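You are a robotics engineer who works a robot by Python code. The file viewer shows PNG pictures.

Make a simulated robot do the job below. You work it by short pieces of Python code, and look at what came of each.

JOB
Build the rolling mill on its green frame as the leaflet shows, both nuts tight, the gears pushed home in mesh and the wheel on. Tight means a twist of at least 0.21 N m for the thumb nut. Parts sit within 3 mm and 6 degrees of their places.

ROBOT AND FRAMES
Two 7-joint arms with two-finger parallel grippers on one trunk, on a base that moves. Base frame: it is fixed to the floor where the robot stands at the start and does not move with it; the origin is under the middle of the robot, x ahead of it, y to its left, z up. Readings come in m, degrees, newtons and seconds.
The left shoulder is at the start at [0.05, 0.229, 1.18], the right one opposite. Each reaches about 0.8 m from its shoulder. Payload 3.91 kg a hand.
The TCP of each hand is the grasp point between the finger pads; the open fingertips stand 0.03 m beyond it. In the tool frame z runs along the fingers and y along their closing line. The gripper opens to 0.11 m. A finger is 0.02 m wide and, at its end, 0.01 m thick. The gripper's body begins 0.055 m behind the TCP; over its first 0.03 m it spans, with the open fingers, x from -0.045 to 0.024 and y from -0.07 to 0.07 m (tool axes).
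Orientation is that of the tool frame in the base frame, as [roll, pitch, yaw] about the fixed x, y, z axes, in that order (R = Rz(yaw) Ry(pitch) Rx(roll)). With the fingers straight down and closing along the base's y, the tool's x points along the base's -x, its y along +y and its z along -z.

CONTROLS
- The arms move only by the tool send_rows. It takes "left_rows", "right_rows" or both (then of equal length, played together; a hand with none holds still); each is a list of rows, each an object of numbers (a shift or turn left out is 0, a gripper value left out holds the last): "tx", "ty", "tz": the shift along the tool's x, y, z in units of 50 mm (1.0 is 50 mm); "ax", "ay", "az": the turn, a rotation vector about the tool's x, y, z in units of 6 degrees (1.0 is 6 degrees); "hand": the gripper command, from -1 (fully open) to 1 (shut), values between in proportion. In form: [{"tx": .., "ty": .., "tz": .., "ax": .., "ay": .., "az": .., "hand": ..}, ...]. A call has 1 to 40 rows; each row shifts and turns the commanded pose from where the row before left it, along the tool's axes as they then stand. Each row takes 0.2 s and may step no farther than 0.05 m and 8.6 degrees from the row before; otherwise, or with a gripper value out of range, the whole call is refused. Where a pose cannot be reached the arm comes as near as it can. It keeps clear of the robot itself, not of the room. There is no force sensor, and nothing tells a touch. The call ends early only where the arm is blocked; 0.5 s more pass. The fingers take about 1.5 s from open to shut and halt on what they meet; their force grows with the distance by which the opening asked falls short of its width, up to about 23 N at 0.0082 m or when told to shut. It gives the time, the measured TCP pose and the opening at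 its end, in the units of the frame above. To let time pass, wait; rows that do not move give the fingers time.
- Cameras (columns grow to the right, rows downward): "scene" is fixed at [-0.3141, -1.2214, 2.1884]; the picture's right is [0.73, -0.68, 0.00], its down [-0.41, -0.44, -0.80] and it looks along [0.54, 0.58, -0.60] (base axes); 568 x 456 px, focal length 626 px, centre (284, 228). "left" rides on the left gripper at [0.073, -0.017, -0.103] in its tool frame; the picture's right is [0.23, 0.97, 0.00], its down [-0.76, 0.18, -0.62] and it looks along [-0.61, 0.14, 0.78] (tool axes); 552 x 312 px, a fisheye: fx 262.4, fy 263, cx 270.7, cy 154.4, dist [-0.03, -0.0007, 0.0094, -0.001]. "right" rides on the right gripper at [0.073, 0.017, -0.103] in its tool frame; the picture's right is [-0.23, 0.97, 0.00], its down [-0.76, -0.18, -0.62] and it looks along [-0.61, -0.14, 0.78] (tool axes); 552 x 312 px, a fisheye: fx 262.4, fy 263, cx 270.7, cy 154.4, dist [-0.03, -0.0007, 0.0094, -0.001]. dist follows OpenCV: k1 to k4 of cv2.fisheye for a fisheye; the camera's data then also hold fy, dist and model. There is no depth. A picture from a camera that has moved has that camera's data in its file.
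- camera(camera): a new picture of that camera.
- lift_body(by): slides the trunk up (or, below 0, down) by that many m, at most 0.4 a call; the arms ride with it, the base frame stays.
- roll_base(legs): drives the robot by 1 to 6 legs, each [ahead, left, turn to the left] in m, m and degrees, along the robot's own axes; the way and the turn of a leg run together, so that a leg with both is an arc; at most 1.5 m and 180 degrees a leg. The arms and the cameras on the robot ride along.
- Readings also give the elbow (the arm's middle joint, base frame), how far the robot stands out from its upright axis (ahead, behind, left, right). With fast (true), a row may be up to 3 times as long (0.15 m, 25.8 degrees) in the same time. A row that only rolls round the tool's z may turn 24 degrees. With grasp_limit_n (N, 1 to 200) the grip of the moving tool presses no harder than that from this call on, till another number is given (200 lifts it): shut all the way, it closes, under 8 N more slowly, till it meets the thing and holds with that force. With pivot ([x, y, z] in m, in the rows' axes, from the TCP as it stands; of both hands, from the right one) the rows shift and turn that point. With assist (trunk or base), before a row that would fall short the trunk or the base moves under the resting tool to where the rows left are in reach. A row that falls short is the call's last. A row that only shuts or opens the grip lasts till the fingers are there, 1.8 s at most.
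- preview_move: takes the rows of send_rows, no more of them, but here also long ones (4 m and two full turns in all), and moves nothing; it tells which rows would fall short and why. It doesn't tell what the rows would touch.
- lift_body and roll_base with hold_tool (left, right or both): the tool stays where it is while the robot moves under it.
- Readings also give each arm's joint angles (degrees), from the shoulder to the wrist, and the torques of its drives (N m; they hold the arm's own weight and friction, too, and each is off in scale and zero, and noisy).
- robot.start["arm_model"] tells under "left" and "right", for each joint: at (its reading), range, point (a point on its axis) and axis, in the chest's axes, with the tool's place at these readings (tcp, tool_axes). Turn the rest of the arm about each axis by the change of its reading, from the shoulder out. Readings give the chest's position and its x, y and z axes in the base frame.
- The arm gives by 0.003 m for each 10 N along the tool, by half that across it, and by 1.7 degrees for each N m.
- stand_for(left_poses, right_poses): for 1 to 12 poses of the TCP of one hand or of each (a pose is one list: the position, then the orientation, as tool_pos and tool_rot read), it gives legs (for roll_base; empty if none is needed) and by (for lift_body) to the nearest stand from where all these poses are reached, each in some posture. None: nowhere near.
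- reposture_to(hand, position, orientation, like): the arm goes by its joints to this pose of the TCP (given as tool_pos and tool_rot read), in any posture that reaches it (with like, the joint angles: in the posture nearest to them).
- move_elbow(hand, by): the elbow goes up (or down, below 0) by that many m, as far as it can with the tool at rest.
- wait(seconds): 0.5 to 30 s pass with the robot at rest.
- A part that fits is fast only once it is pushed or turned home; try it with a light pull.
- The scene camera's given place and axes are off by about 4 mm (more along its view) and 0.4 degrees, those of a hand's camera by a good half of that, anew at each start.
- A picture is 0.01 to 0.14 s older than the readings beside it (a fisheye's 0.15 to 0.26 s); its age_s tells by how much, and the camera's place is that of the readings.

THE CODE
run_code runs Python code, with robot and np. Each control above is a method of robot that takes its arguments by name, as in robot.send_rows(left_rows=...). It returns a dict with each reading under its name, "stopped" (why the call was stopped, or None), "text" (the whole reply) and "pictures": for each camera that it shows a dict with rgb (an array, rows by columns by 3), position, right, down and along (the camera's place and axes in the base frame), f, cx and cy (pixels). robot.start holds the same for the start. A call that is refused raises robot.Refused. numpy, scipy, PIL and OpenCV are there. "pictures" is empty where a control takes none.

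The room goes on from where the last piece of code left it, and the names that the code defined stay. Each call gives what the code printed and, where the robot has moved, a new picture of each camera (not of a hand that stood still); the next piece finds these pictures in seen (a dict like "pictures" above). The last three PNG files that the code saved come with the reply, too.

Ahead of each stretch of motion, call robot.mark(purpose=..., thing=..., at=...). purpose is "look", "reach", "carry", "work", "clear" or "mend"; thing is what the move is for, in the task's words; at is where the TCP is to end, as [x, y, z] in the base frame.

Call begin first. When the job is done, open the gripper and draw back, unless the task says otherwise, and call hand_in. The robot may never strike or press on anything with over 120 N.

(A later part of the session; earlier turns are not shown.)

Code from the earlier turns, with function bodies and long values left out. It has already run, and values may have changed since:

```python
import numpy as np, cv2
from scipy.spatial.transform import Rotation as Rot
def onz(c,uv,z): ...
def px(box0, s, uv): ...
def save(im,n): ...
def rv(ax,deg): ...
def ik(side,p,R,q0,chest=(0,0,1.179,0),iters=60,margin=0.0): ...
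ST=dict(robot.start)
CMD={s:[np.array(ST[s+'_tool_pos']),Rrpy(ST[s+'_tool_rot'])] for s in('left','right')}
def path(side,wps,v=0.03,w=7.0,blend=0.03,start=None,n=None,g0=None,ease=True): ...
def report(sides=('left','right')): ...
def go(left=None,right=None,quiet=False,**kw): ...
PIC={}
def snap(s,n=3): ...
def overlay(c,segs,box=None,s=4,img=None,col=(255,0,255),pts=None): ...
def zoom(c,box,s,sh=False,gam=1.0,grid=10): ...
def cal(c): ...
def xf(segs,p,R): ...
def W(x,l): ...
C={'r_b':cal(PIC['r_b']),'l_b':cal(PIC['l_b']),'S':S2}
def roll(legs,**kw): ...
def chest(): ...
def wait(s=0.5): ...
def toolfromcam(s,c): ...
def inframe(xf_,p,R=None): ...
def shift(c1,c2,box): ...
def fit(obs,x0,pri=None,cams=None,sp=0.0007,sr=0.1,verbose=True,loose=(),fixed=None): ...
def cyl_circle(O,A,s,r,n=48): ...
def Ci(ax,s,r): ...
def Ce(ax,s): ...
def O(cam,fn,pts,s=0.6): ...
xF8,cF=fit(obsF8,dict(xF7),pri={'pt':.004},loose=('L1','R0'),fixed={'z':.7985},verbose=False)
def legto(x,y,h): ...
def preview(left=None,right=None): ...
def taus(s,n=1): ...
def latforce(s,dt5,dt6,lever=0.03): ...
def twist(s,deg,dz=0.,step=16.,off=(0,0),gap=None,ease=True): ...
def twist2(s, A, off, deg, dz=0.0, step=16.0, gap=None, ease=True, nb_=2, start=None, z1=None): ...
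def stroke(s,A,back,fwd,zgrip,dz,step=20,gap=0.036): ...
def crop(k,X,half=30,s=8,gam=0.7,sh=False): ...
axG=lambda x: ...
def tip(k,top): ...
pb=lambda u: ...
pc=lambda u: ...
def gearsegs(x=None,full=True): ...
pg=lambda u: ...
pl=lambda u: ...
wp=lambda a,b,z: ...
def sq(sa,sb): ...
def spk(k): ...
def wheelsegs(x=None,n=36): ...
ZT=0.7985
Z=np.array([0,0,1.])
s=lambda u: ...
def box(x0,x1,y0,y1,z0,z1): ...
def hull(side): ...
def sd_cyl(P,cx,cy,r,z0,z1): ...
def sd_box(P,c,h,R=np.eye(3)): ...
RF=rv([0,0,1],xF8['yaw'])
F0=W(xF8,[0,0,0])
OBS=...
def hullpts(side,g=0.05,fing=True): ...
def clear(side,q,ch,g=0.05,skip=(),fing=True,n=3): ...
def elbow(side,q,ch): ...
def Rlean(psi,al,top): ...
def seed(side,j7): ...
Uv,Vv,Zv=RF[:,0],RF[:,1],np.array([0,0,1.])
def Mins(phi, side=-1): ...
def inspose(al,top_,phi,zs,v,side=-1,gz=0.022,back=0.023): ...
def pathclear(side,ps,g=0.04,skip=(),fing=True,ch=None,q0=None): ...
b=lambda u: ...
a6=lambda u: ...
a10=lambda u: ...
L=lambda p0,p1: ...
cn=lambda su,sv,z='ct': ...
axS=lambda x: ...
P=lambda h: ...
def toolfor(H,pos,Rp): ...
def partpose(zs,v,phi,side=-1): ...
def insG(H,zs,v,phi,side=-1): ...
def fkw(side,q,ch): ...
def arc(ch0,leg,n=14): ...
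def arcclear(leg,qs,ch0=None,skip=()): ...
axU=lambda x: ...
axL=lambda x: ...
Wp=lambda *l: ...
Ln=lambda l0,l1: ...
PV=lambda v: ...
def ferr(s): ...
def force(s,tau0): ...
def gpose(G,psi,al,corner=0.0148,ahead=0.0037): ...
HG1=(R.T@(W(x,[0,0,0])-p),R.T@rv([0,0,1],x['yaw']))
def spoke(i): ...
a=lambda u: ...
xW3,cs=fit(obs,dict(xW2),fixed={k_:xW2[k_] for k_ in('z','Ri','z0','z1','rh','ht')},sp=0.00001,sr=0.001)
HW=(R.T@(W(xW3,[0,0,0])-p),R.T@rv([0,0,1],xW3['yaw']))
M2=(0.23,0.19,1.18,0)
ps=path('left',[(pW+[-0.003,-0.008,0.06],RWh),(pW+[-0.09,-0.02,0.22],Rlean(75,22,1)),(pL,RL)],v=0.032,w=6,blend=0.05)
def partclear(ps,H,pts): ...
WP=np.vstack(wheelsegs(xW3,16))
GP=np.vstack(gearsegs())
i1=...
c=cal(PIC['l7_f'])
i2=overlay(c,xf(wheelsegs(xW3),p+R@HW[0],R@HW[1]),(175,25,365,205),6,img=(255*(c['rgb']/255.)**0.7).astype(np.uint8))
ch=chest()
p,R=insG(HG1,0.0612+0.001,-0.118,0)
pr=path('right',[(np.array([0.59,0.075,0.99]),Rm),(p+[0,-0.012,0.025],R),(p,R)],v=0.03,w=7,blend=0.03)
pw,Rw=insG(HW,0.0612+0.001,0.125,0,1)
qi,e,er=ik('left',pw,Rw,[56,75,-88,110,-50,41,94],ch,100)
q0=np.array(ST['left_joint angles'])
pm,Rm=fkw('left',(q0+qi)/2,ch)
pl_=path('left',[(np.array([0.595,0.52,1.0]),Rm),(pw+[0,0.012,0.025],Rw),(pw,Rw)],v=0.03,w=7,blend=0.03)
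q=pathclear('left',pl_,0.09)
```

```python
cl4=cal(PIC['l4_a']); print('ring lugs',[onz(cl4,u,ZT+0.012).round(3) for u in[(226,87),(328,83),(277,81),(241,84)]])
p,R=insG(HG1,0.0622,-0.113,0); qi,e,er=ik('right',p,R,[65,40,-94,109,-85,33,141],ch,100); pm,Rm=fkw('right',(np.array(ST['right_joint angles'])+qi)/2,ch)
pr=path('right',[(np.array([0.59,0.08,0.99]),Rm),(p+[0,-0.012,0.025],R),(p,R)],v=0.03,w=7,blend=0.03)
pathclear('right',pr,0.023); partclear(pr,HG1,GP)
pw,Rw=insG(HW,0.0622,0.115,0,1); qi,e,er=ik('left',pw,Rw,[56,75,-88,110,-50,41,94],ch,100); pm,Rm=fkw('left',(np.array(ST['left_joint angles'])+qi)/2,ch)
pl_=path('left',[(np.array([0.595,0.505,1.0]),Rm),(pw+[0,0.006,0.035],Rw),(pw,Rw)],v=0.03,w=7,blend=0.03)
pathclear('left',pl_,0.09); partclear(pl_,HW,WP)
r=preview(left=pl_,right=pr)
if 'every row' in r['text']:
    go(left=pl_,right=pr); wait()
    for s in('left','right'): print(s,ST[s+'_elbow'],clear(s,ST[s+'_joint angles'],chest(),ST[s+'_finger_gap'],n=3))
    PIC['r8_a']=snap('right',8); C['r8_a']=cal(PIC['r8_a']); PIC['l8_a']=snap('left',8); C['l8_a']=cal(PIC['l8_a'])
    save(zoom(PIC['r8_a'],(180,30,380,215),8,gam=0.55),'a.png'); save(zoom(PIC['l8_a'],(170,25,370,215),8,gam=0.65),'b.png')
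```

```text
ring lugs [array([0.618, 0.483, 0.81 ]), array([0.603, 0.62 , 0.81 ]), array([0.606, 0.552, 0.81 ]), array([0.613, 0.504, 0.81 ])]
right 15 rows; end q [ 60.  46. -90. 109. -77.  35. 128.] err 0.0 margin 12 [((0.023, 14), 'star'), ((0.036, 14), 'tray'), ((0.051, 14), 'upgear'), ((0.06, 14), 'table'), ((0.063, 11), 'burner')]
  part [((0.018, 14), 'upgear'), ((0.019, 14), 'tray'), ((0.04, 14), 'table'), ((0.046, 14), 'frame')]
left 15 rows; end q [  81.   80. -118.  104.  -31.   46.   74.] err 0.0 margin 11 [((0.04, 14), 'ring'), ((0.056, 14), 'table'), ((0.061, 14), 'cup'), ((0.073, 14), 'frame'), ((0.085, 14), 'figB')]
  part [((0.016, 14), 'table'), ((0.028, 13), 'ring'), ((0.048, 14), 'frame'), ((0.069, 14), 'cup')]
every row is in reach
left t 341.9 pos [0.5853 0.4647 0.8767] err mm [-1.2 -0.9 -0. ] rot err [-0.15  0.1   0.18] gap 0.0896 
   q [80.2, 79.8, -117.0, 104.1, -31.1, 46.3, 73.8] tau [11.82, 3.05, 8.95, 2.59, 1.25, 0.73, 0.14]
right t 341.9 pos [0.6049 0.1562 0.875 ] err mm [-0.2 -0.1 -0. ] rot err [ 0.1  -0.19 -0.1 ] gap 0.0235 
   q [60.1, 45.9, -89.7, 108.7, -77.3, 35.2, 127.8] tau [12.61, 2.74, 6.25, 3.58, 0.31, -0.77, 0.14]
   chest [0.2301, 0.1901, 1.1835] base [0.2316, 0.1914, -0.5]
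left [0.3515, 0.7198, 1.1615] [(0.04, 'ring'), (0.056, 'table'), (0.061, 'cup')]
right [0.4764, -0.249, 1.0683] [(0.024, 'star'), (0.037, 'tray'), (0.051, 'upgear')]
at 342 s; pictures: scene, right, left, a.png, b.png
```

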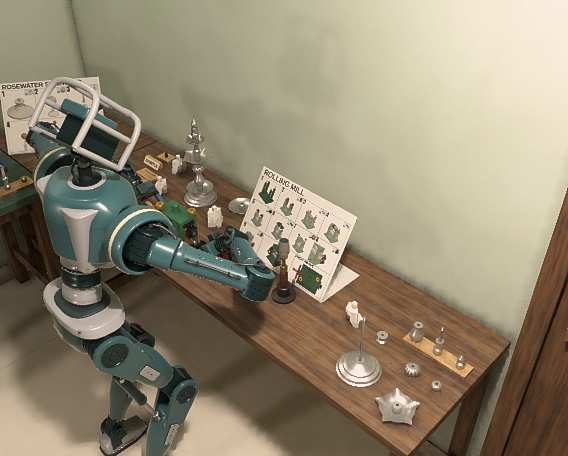

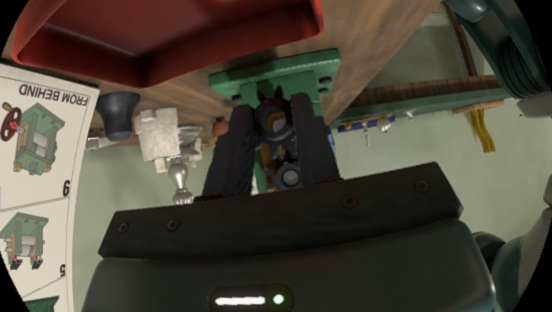

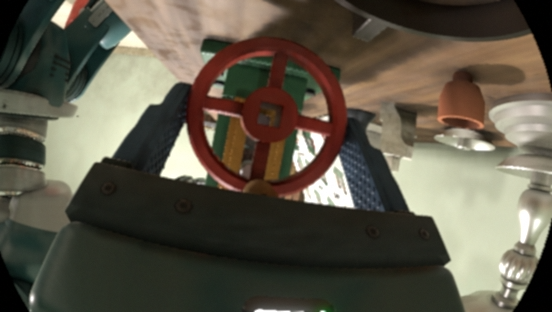

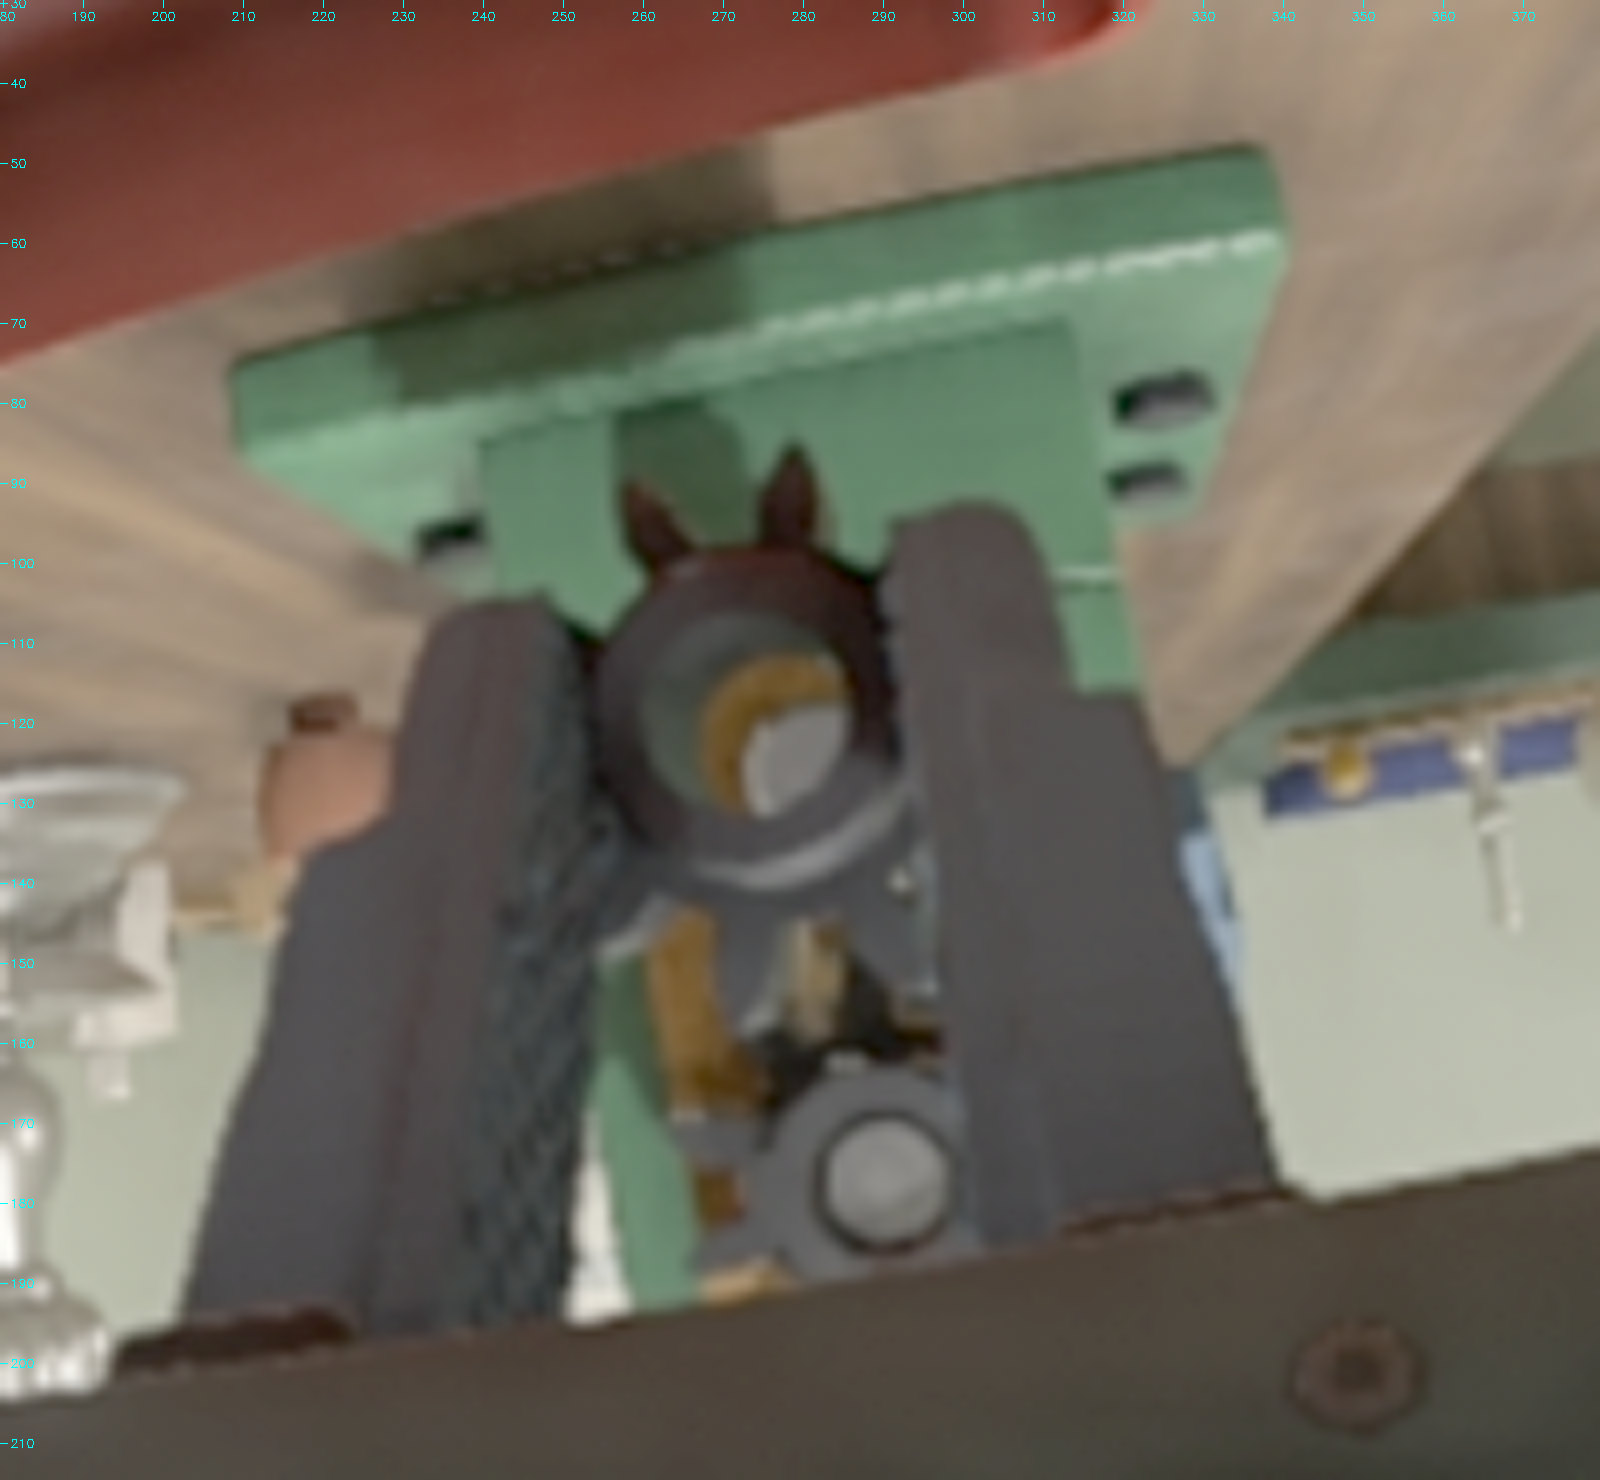

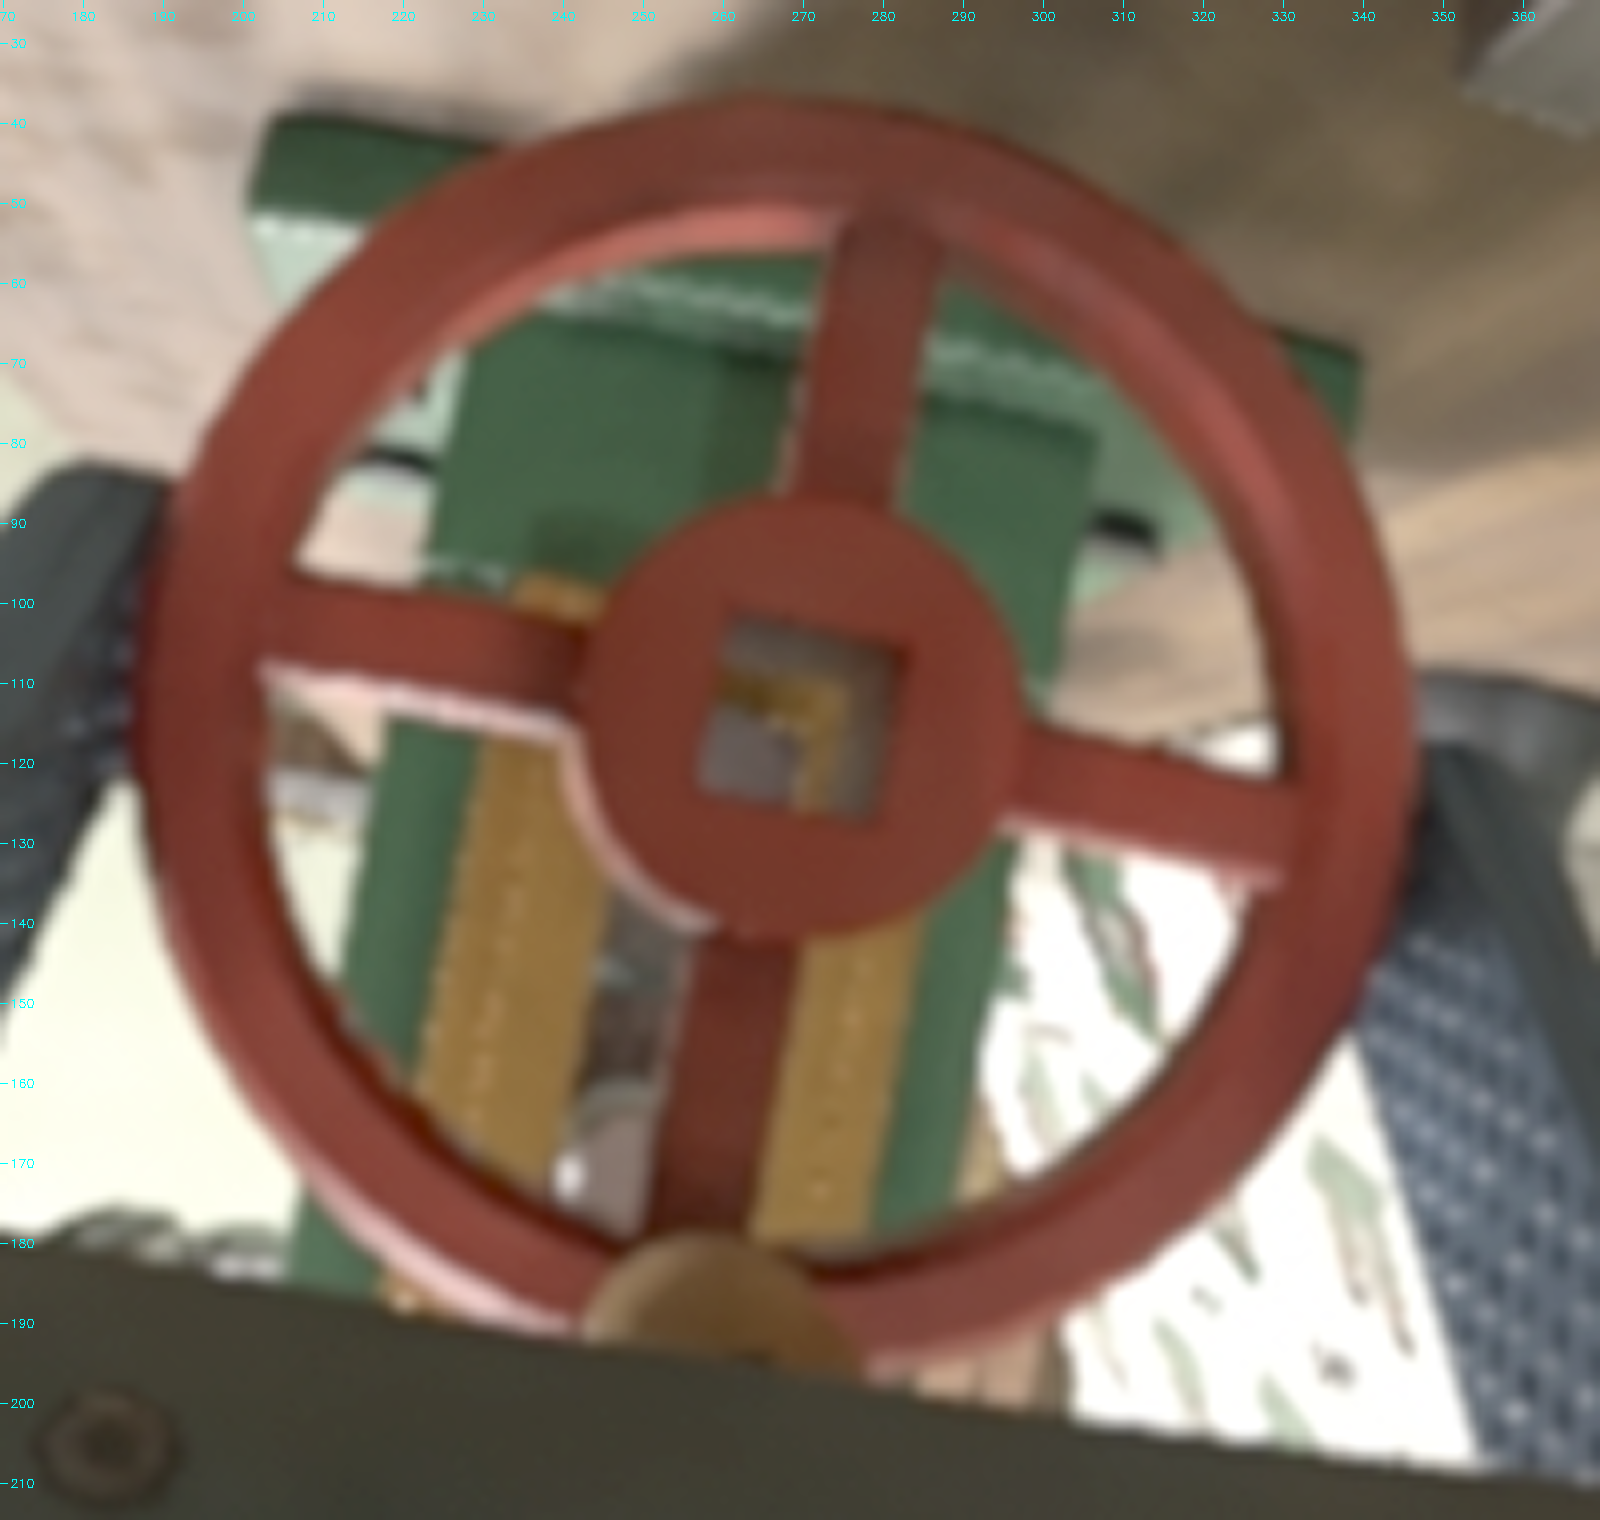

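```python
a=lambda u:px((180,30),8,u); k='r8_a'
def Hof(H,x): return H[0]+np.array([x['hx'],x['hy'],x['hz']]),H[1]@Rot.from_rotvec(np.radians([x['ha'],x['hb'],x['hc']])).as_matrix()
def held(H,side,pts):
    def f(x,c):
        p,R=toolfromcam(side,c); hp,hR=Hof(H,x); return (np.asarray(pts)@hR.T+hp)@R.T+p
    return f
gtip=lambda i,z=0.0133:[0.023*np.cos(np.radians(-36*i)),0.023*np.sin(np.radians(-36*i)),z]
def uptip(i): return lambda x:W(x,[x['u2']+0.023*np.sin(np.radians(x['th']+36*i)),-0.0811,x['z2']-0.023*np.cos(np.radians(x['th']+36*i))])
obs=[(k,Wp(0.0586,-0.0728,0.),a((230,360)),0.8),(k,Wp(0.0586,-0.0728,0.013),a((238,455)),0.8),(k,Wp(-0.0586,-0.0728,0.),a((1262,143)),0.8),(k,Wp(-0.0586,-0.0728,0.013),a((1285,240)),0.8),
(k,Wp(0.0338,-0.0621,0.0135),a((478,440))),(k,Wp(-0.0338,-0.0621,0.0135),a((1072,315)))]
obs+=O(k,Ln((0.0338,-0.0621,0.),(0.0338,-0.0621,0.14)),[a(u) for u in[(595,1000),(635,1295)]])+O(k,Ln((-0.0338,-0.0621,0.),(-0.0338,-0.0621,0.14)),[a(u) for u in[(1140,670)]])
obs+=O(k,Ci(axL,0.0905,0.0067),[a(u) for u in[(742,770),(815,703),(765,722)]],0.4)+[(k,Ce(axU,0.091),a((887,1182)),0.4)]
obs+=[(k,uptip(2),a((668,1135))),(k,uptip(3),a((690,1278)))]
o0=np.zeros(3)
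obs+=O(k,held(HG1,'right',cyl_circle(o0,Z,0.0267,0.0072)),[a(u) for u in[(638,715),(750,612),(853,712),(740,815)]],0.4)+O(k,held(HG1,'right',cyl_circle(o0,Z,0.,0.0072)),[a(u) for u in[(700,745),(735,680),(795,655)]],0.4)
obs+=[(k,held(HG1,'right',gtip(i)),a(u)) for i,u in[(0,(795,442)),(-1,(625,480)),(5,(752,1035)),(4,(925,995))]]
H0=dict(hx=0,hy=0,hz=0,ha=0,hb=0,hc=0); Hp=dict(hx=0.0005,hy=0.0003,hz=0.0005,ha=1,hb=1,hc=2)
x8,cs=fit(obs,dict(xF8,u1=0,u2=0,z1=0.0612,z2=0.1009,th=-2,**H0),fixed=xF8,pri=dict(Hp,u1=0.0004,u2=0.0003,z1=0.0006,z2=0.0005),sp=0.0012,sr=0.15)
cr=cs[k]; pT,RT=toolfromcam('right',cr); HG1b=Hof(HG1,x8); gp=pT+RT@HG1b[0]; gRw=RT@HG1b[1]
tx=RF.T@gRw[:,0]; th1=np.degrees(np.arctan2(tx[0],-tx[2]))
print('gear face in frame',inframe(xF8,gp),'axis',RF.T@gRw[:,2],'teeth at',th1%36,'want',(18-x8['th'])%36); print('tool',pT,CMD['right'][0])
Mu=Mins(x8['th']); S=xf(gearsegs(full=False),W(xF8,[x8['u2'],-0.0678,x8['z2']]),Mu)+xf(gearsegs(full=False)+[cyl_circle(o0,Z,0,0.0069)],gp,gRw)+[cyl_circle(*axL(x8),0.0905,0.0067)]
save(overlay(cr,S,(235,75,325,200),11,img=(255*(cr['rgb']/255.)**0.5).astype(np.uint8)),'a.png')
```

```text
u1 0.0005±0.0003, u2 0.0004±0.0003, z1 0.0616±0.0003, z2 0.1010±0.0004, th -0.1590±1.1066, hx 0.0004±0.0003, hy 0.0002±0.0002, hz -0.0003±0.0005, ha 0.6757±0.5726, hb -0.6947±0.5221, hc 0.0368±0.5300
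res rms 1.25 big [('r8_a', (253.9375, 154.5625), np.float64(-4.5)), ('r8_a', (259.3125, 118.9375), np.float64(3.3))]
   [('r8_a', [-0.4, -0.4, -1.0], [-0.04, 0.01, -0.05])]
gear face in frame [ 0.0002634  -0.11423988  0.06146762] axis [-0.00954495 -0.99983357  0.01554725] teeth at 20.60376901829708 want 18.159016689335537
tool [0.60542231 0.15561553 0.87442262] [0.60506121 0.1562897  0.87500681]
at 342 s; pictures: a.png
```

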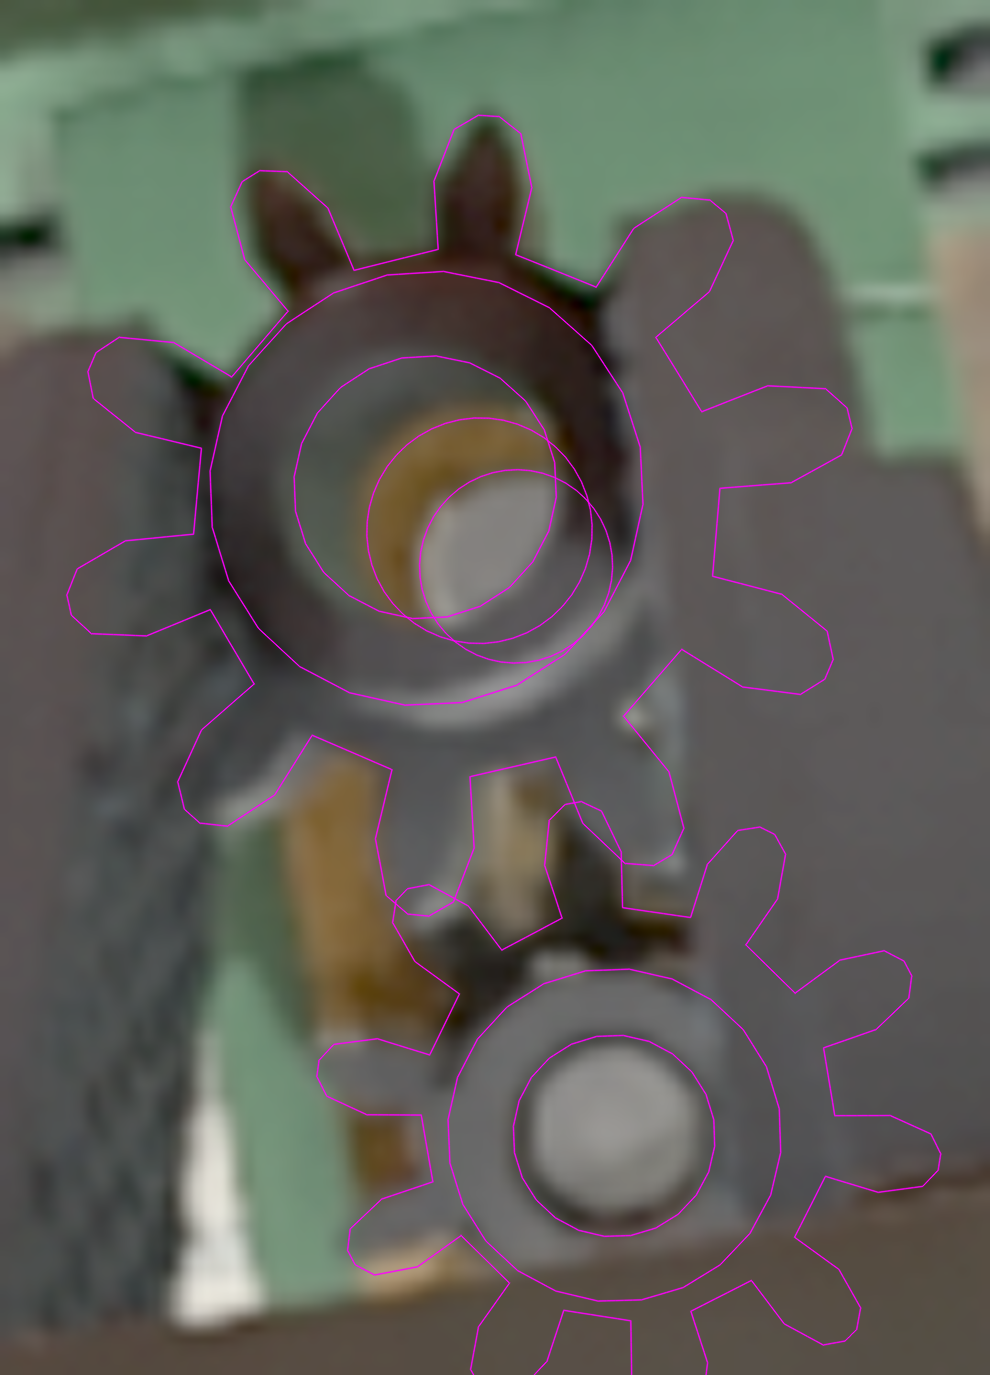

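```python
pc_,Rc_=CMD['right']
axd=-Vv; ax0=gRw[:,2]; dR=Rot.from_rotvec(0.7*np.cross(ax0,axd)).as_matrix(); dR=rv(axd,-1.7)@dR
R1=dR@Rc_; face0=pc_+Rc_@HG1b[0]; cur=inframe(xF8,gp)
def PR(v): return face0+RF@(np.array([x8['u1'],v,x8['z1']])-cur)-R1@HG1b[0]
robot.mark(purpose='work',thing='push the second gear home in mesh on the lower shaft',at=PR(-0.068).round(3).tolist())
go(right=path('right',[(PR(-0.097),R1)],n=3),quiet=True); tau1=taus('right'); print(ferr('right'))
for v in(-0.085,-0.078,-0.072):
    go(right=path('right',[(PR(v),R1)],v=0.0033,ease=False),quiet=True); F=force('right',tau1); print(v,ferr('right'),F,ST['right_finger_gap'])
    if F[1]>4.5: break
PIC['r8_b']=snap('right',6)
save(zoom(PIC['r8_b'],(225,70,335,205),10,gam=0.5),'a.png')
```

```text
[-0.5 -0.1 -0.2]
-0.085 [-0.6 -1.6  0.8] [0.9 3.2 0.4] 0.0235
-0.078 [1.  0.4 1.2] [ 1.7  3.  -1.9] 0.0235
-0.072 [-0.1  0.2  0.3] [ 0.5  2.3 -0.5] 0.0235
at 346 s; pictures: scene, right, a.png
```

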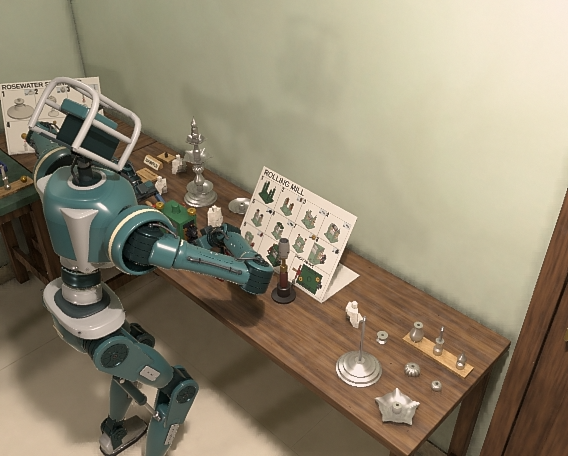

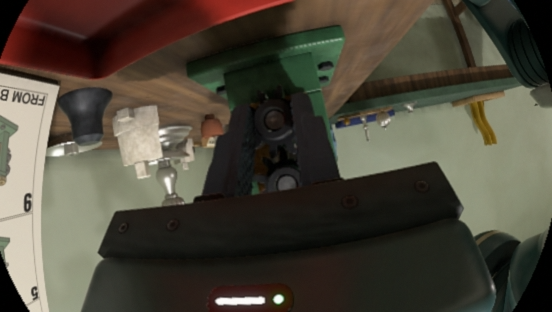

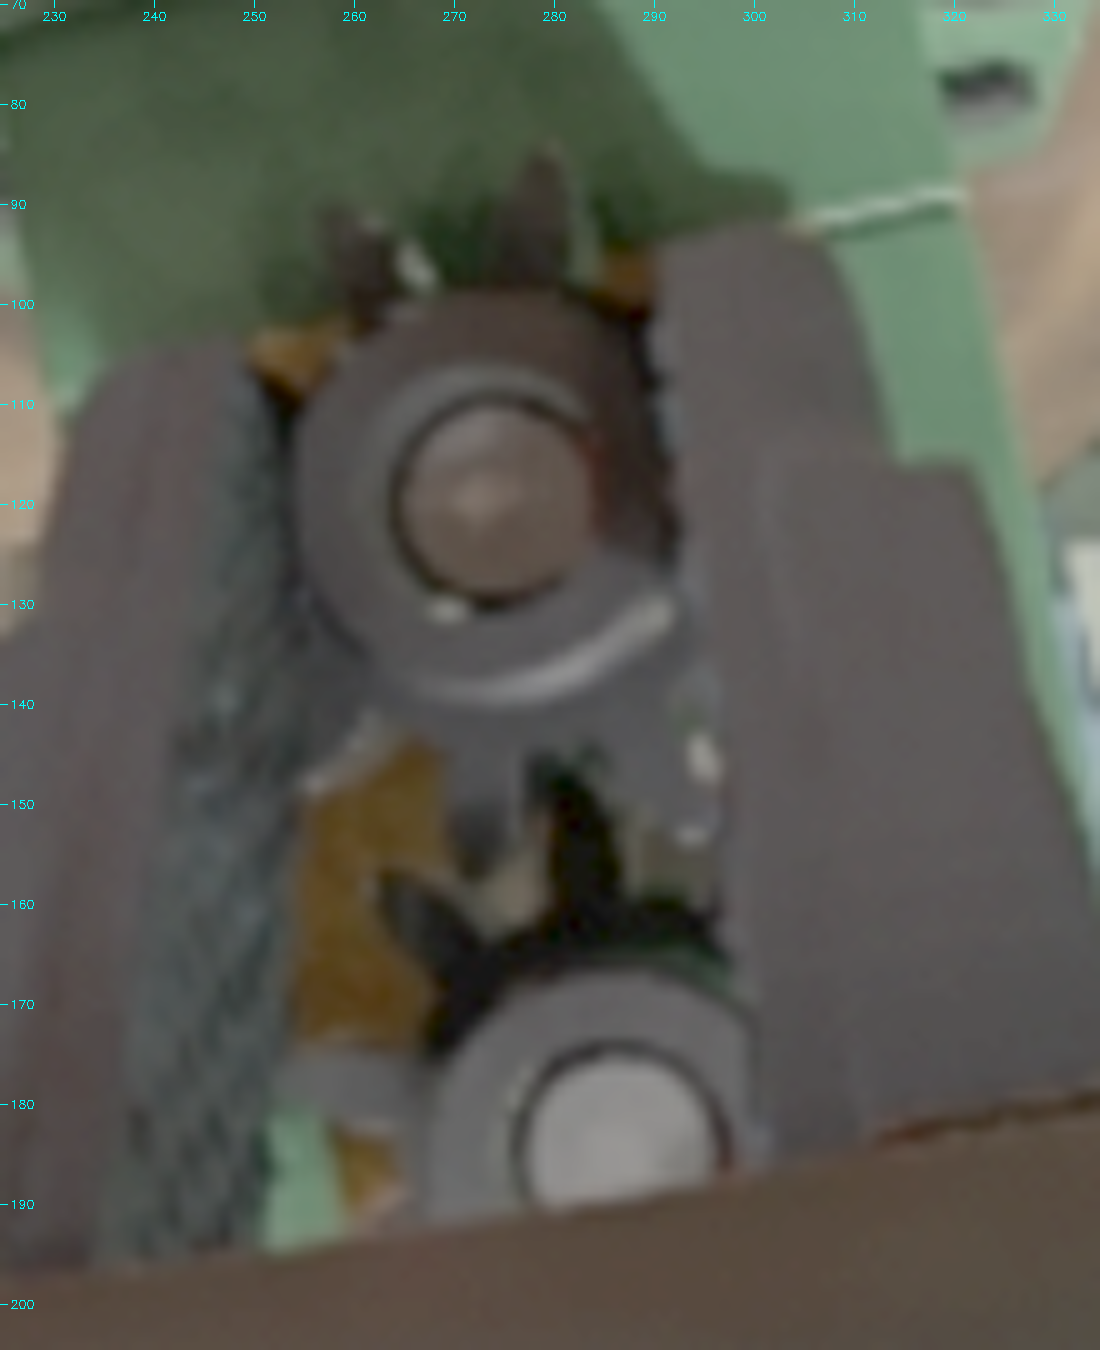

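```python
for v in(-0.066,-0.062,-0.058):
    go(right=path('right',[(PR(v),R1)],n=2,ease=False),quiet=True); F=force('right',tau1); print(v,ferr('right'),F,ST['right_finger_gap'],'face v',round(v+ferr('right')[1]/1000,4))
    PIC['r8_p%d'%round(-v*1000)]=snap('right',3)
    if F[1]>21: break
vh=v+ferr('right')[1]/1000
PIC['r8_c']=snap('right',4)
robot.mark(purpose='work',thing='try the second gear with a light pull',at=PR(-0.068).round(3).tolist())
go(right=path('right',[(PR(vh-0.002),R1)],n=4,ease=False),quiet=True); wait(); F=force('right',tau1); print(ferr('right'),F,'face v',round(vh-0.002+ferr('right')[1]/1000,4))
PIC['r8_d']=snap('right',4)
save(np.hstack([zoom(PIC[k],(225,70,335,205),8,gam=0.5) for k in('r8_c','r8_d')]),'a.png')
for k in('r8_b','r8_p66','r8_p62','r8_d'):
    try: print(k,shift(PIC['r8_c'],PIC[k],(315,20,355,70)),shift(PIC['r8_c'],PIC[k],(183,55,215,90)))
    except Exception as e: print(k,'n/a')
```

```text
-0.066 [-0.1 -2.6  0.8] [ 3.2 10.7 -4.1] 0.0235 face v -0.0686
-0.062 [ 1.2 -4.8  0.3] [ 2.7 15.5 -3.4] 0.0236 face v -0.0668
-0.058 [ 1.2 -8.7  0.3] [ 5.  26.6 -6.9] 0.0234 face v -0.0667
[1.1 1.8 0.1] [ 0.6 -0.  -2. ] face v -0.0669
r8_b (array([-1.26,  1.93]), 0.972) (array([1.48, 0.91]), 0.989)
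r8_p66 (array([-1.08,  0.54]), 0.99) (array([0.24, 0.23]), 0.997)
r8_p62 (array([-0.76,  0.54]), 0.995) (array([0.09, 0.54]), 0.999)
r8_d (array([-0.1 , -0.32]), 0.996) (array([-0.12, -0.37]), 0.999)
at 350 s; pictures: scene, right, a.png
```

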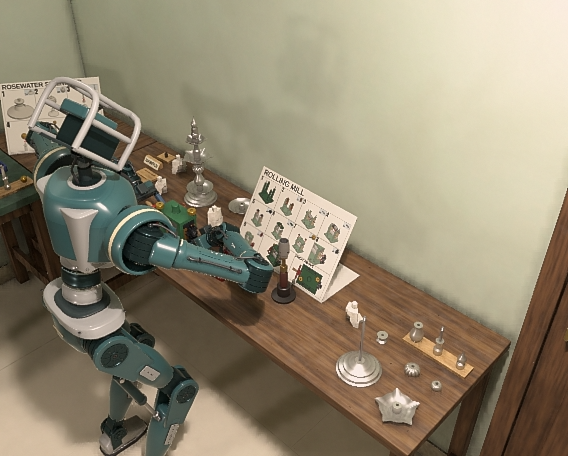

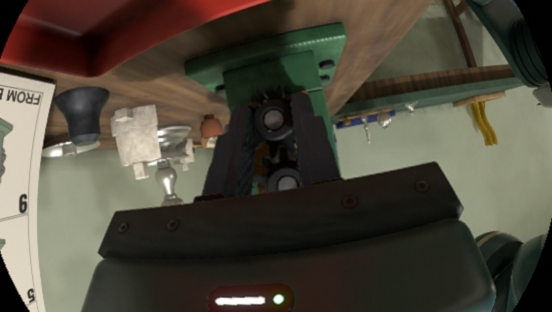

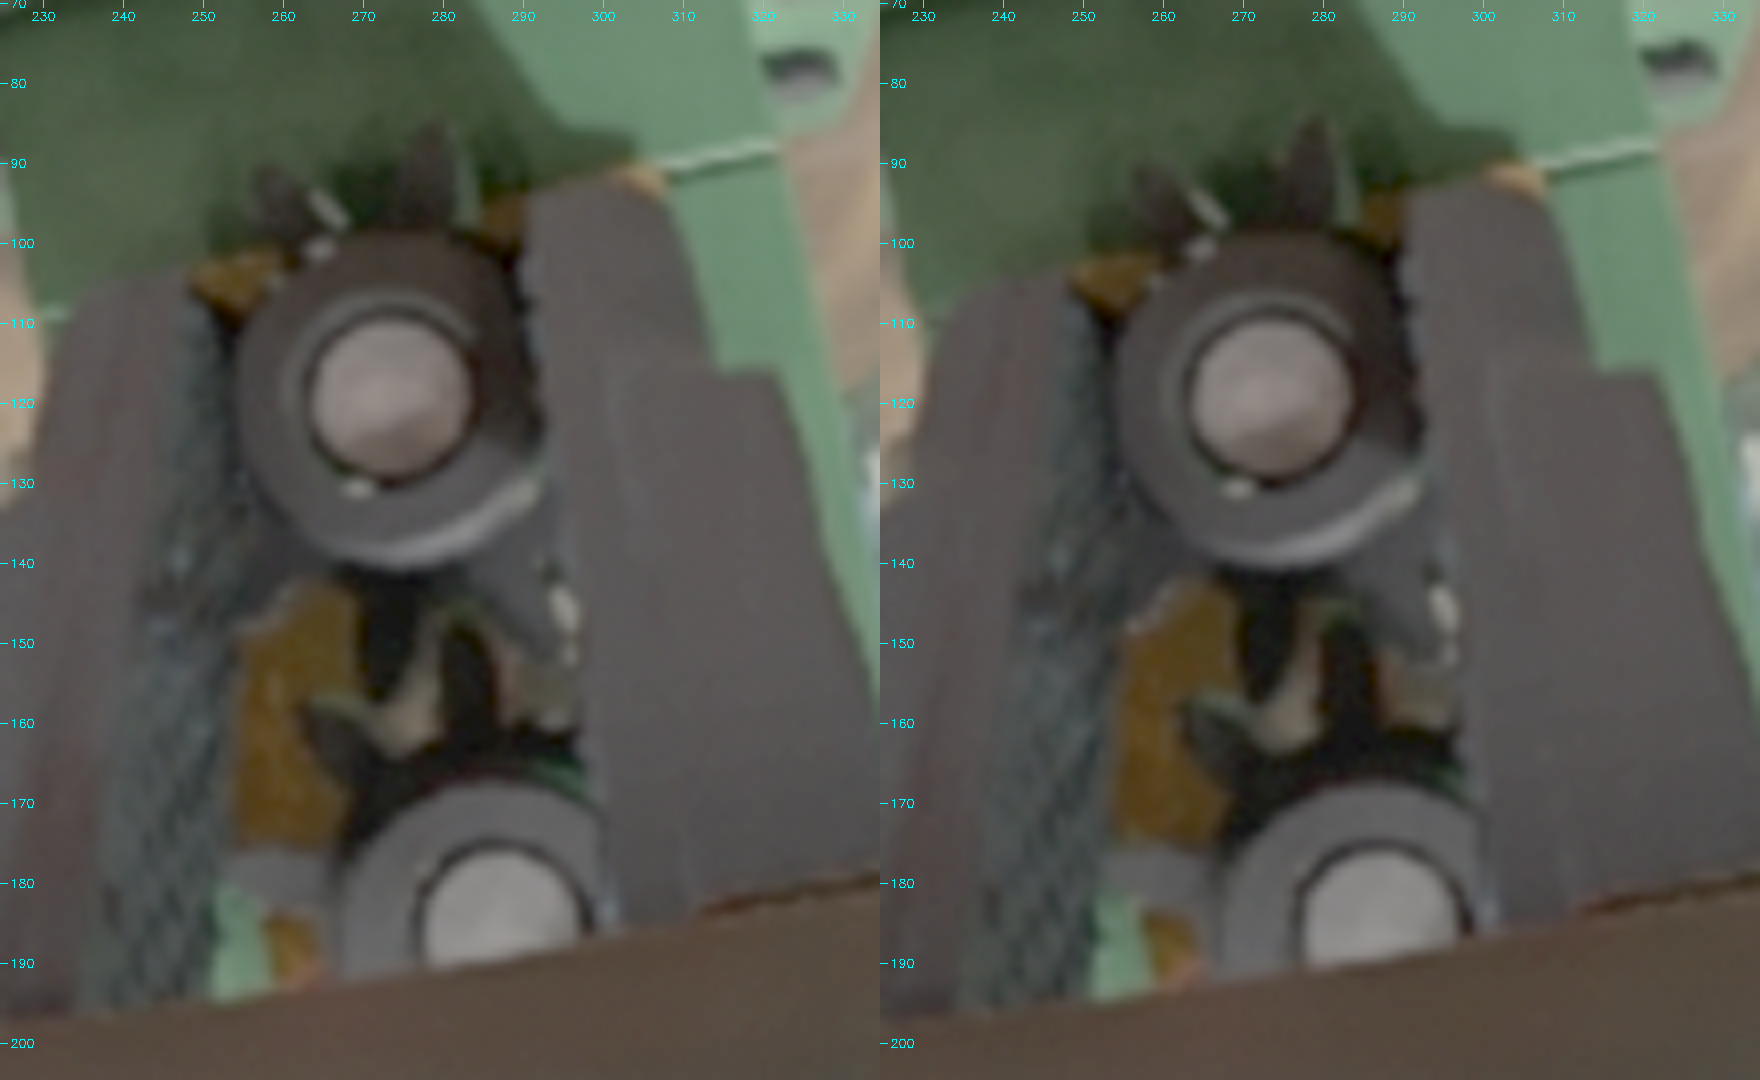

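```python
PIC['l8_b']=snap('left',12); C['l8_b']=cal(PIC['l8_b'])
save(np.hstack([zoom(PIC[k],(250,95,290,135),24,gam=0.6) for k in('l8_a','l8_b')]),'a.png')
c=cal(PIC['l5_l']); save(zoom(PIC['l5_l'],(275,75,325,115),20,gam=0.8),'b.png')
save(zoom(PIC['l8_b'],(170,25,370,215),8,gam=0.65),'c.png')
```

```text
at 350 s; pictures: a.png, b.png, c.png
```

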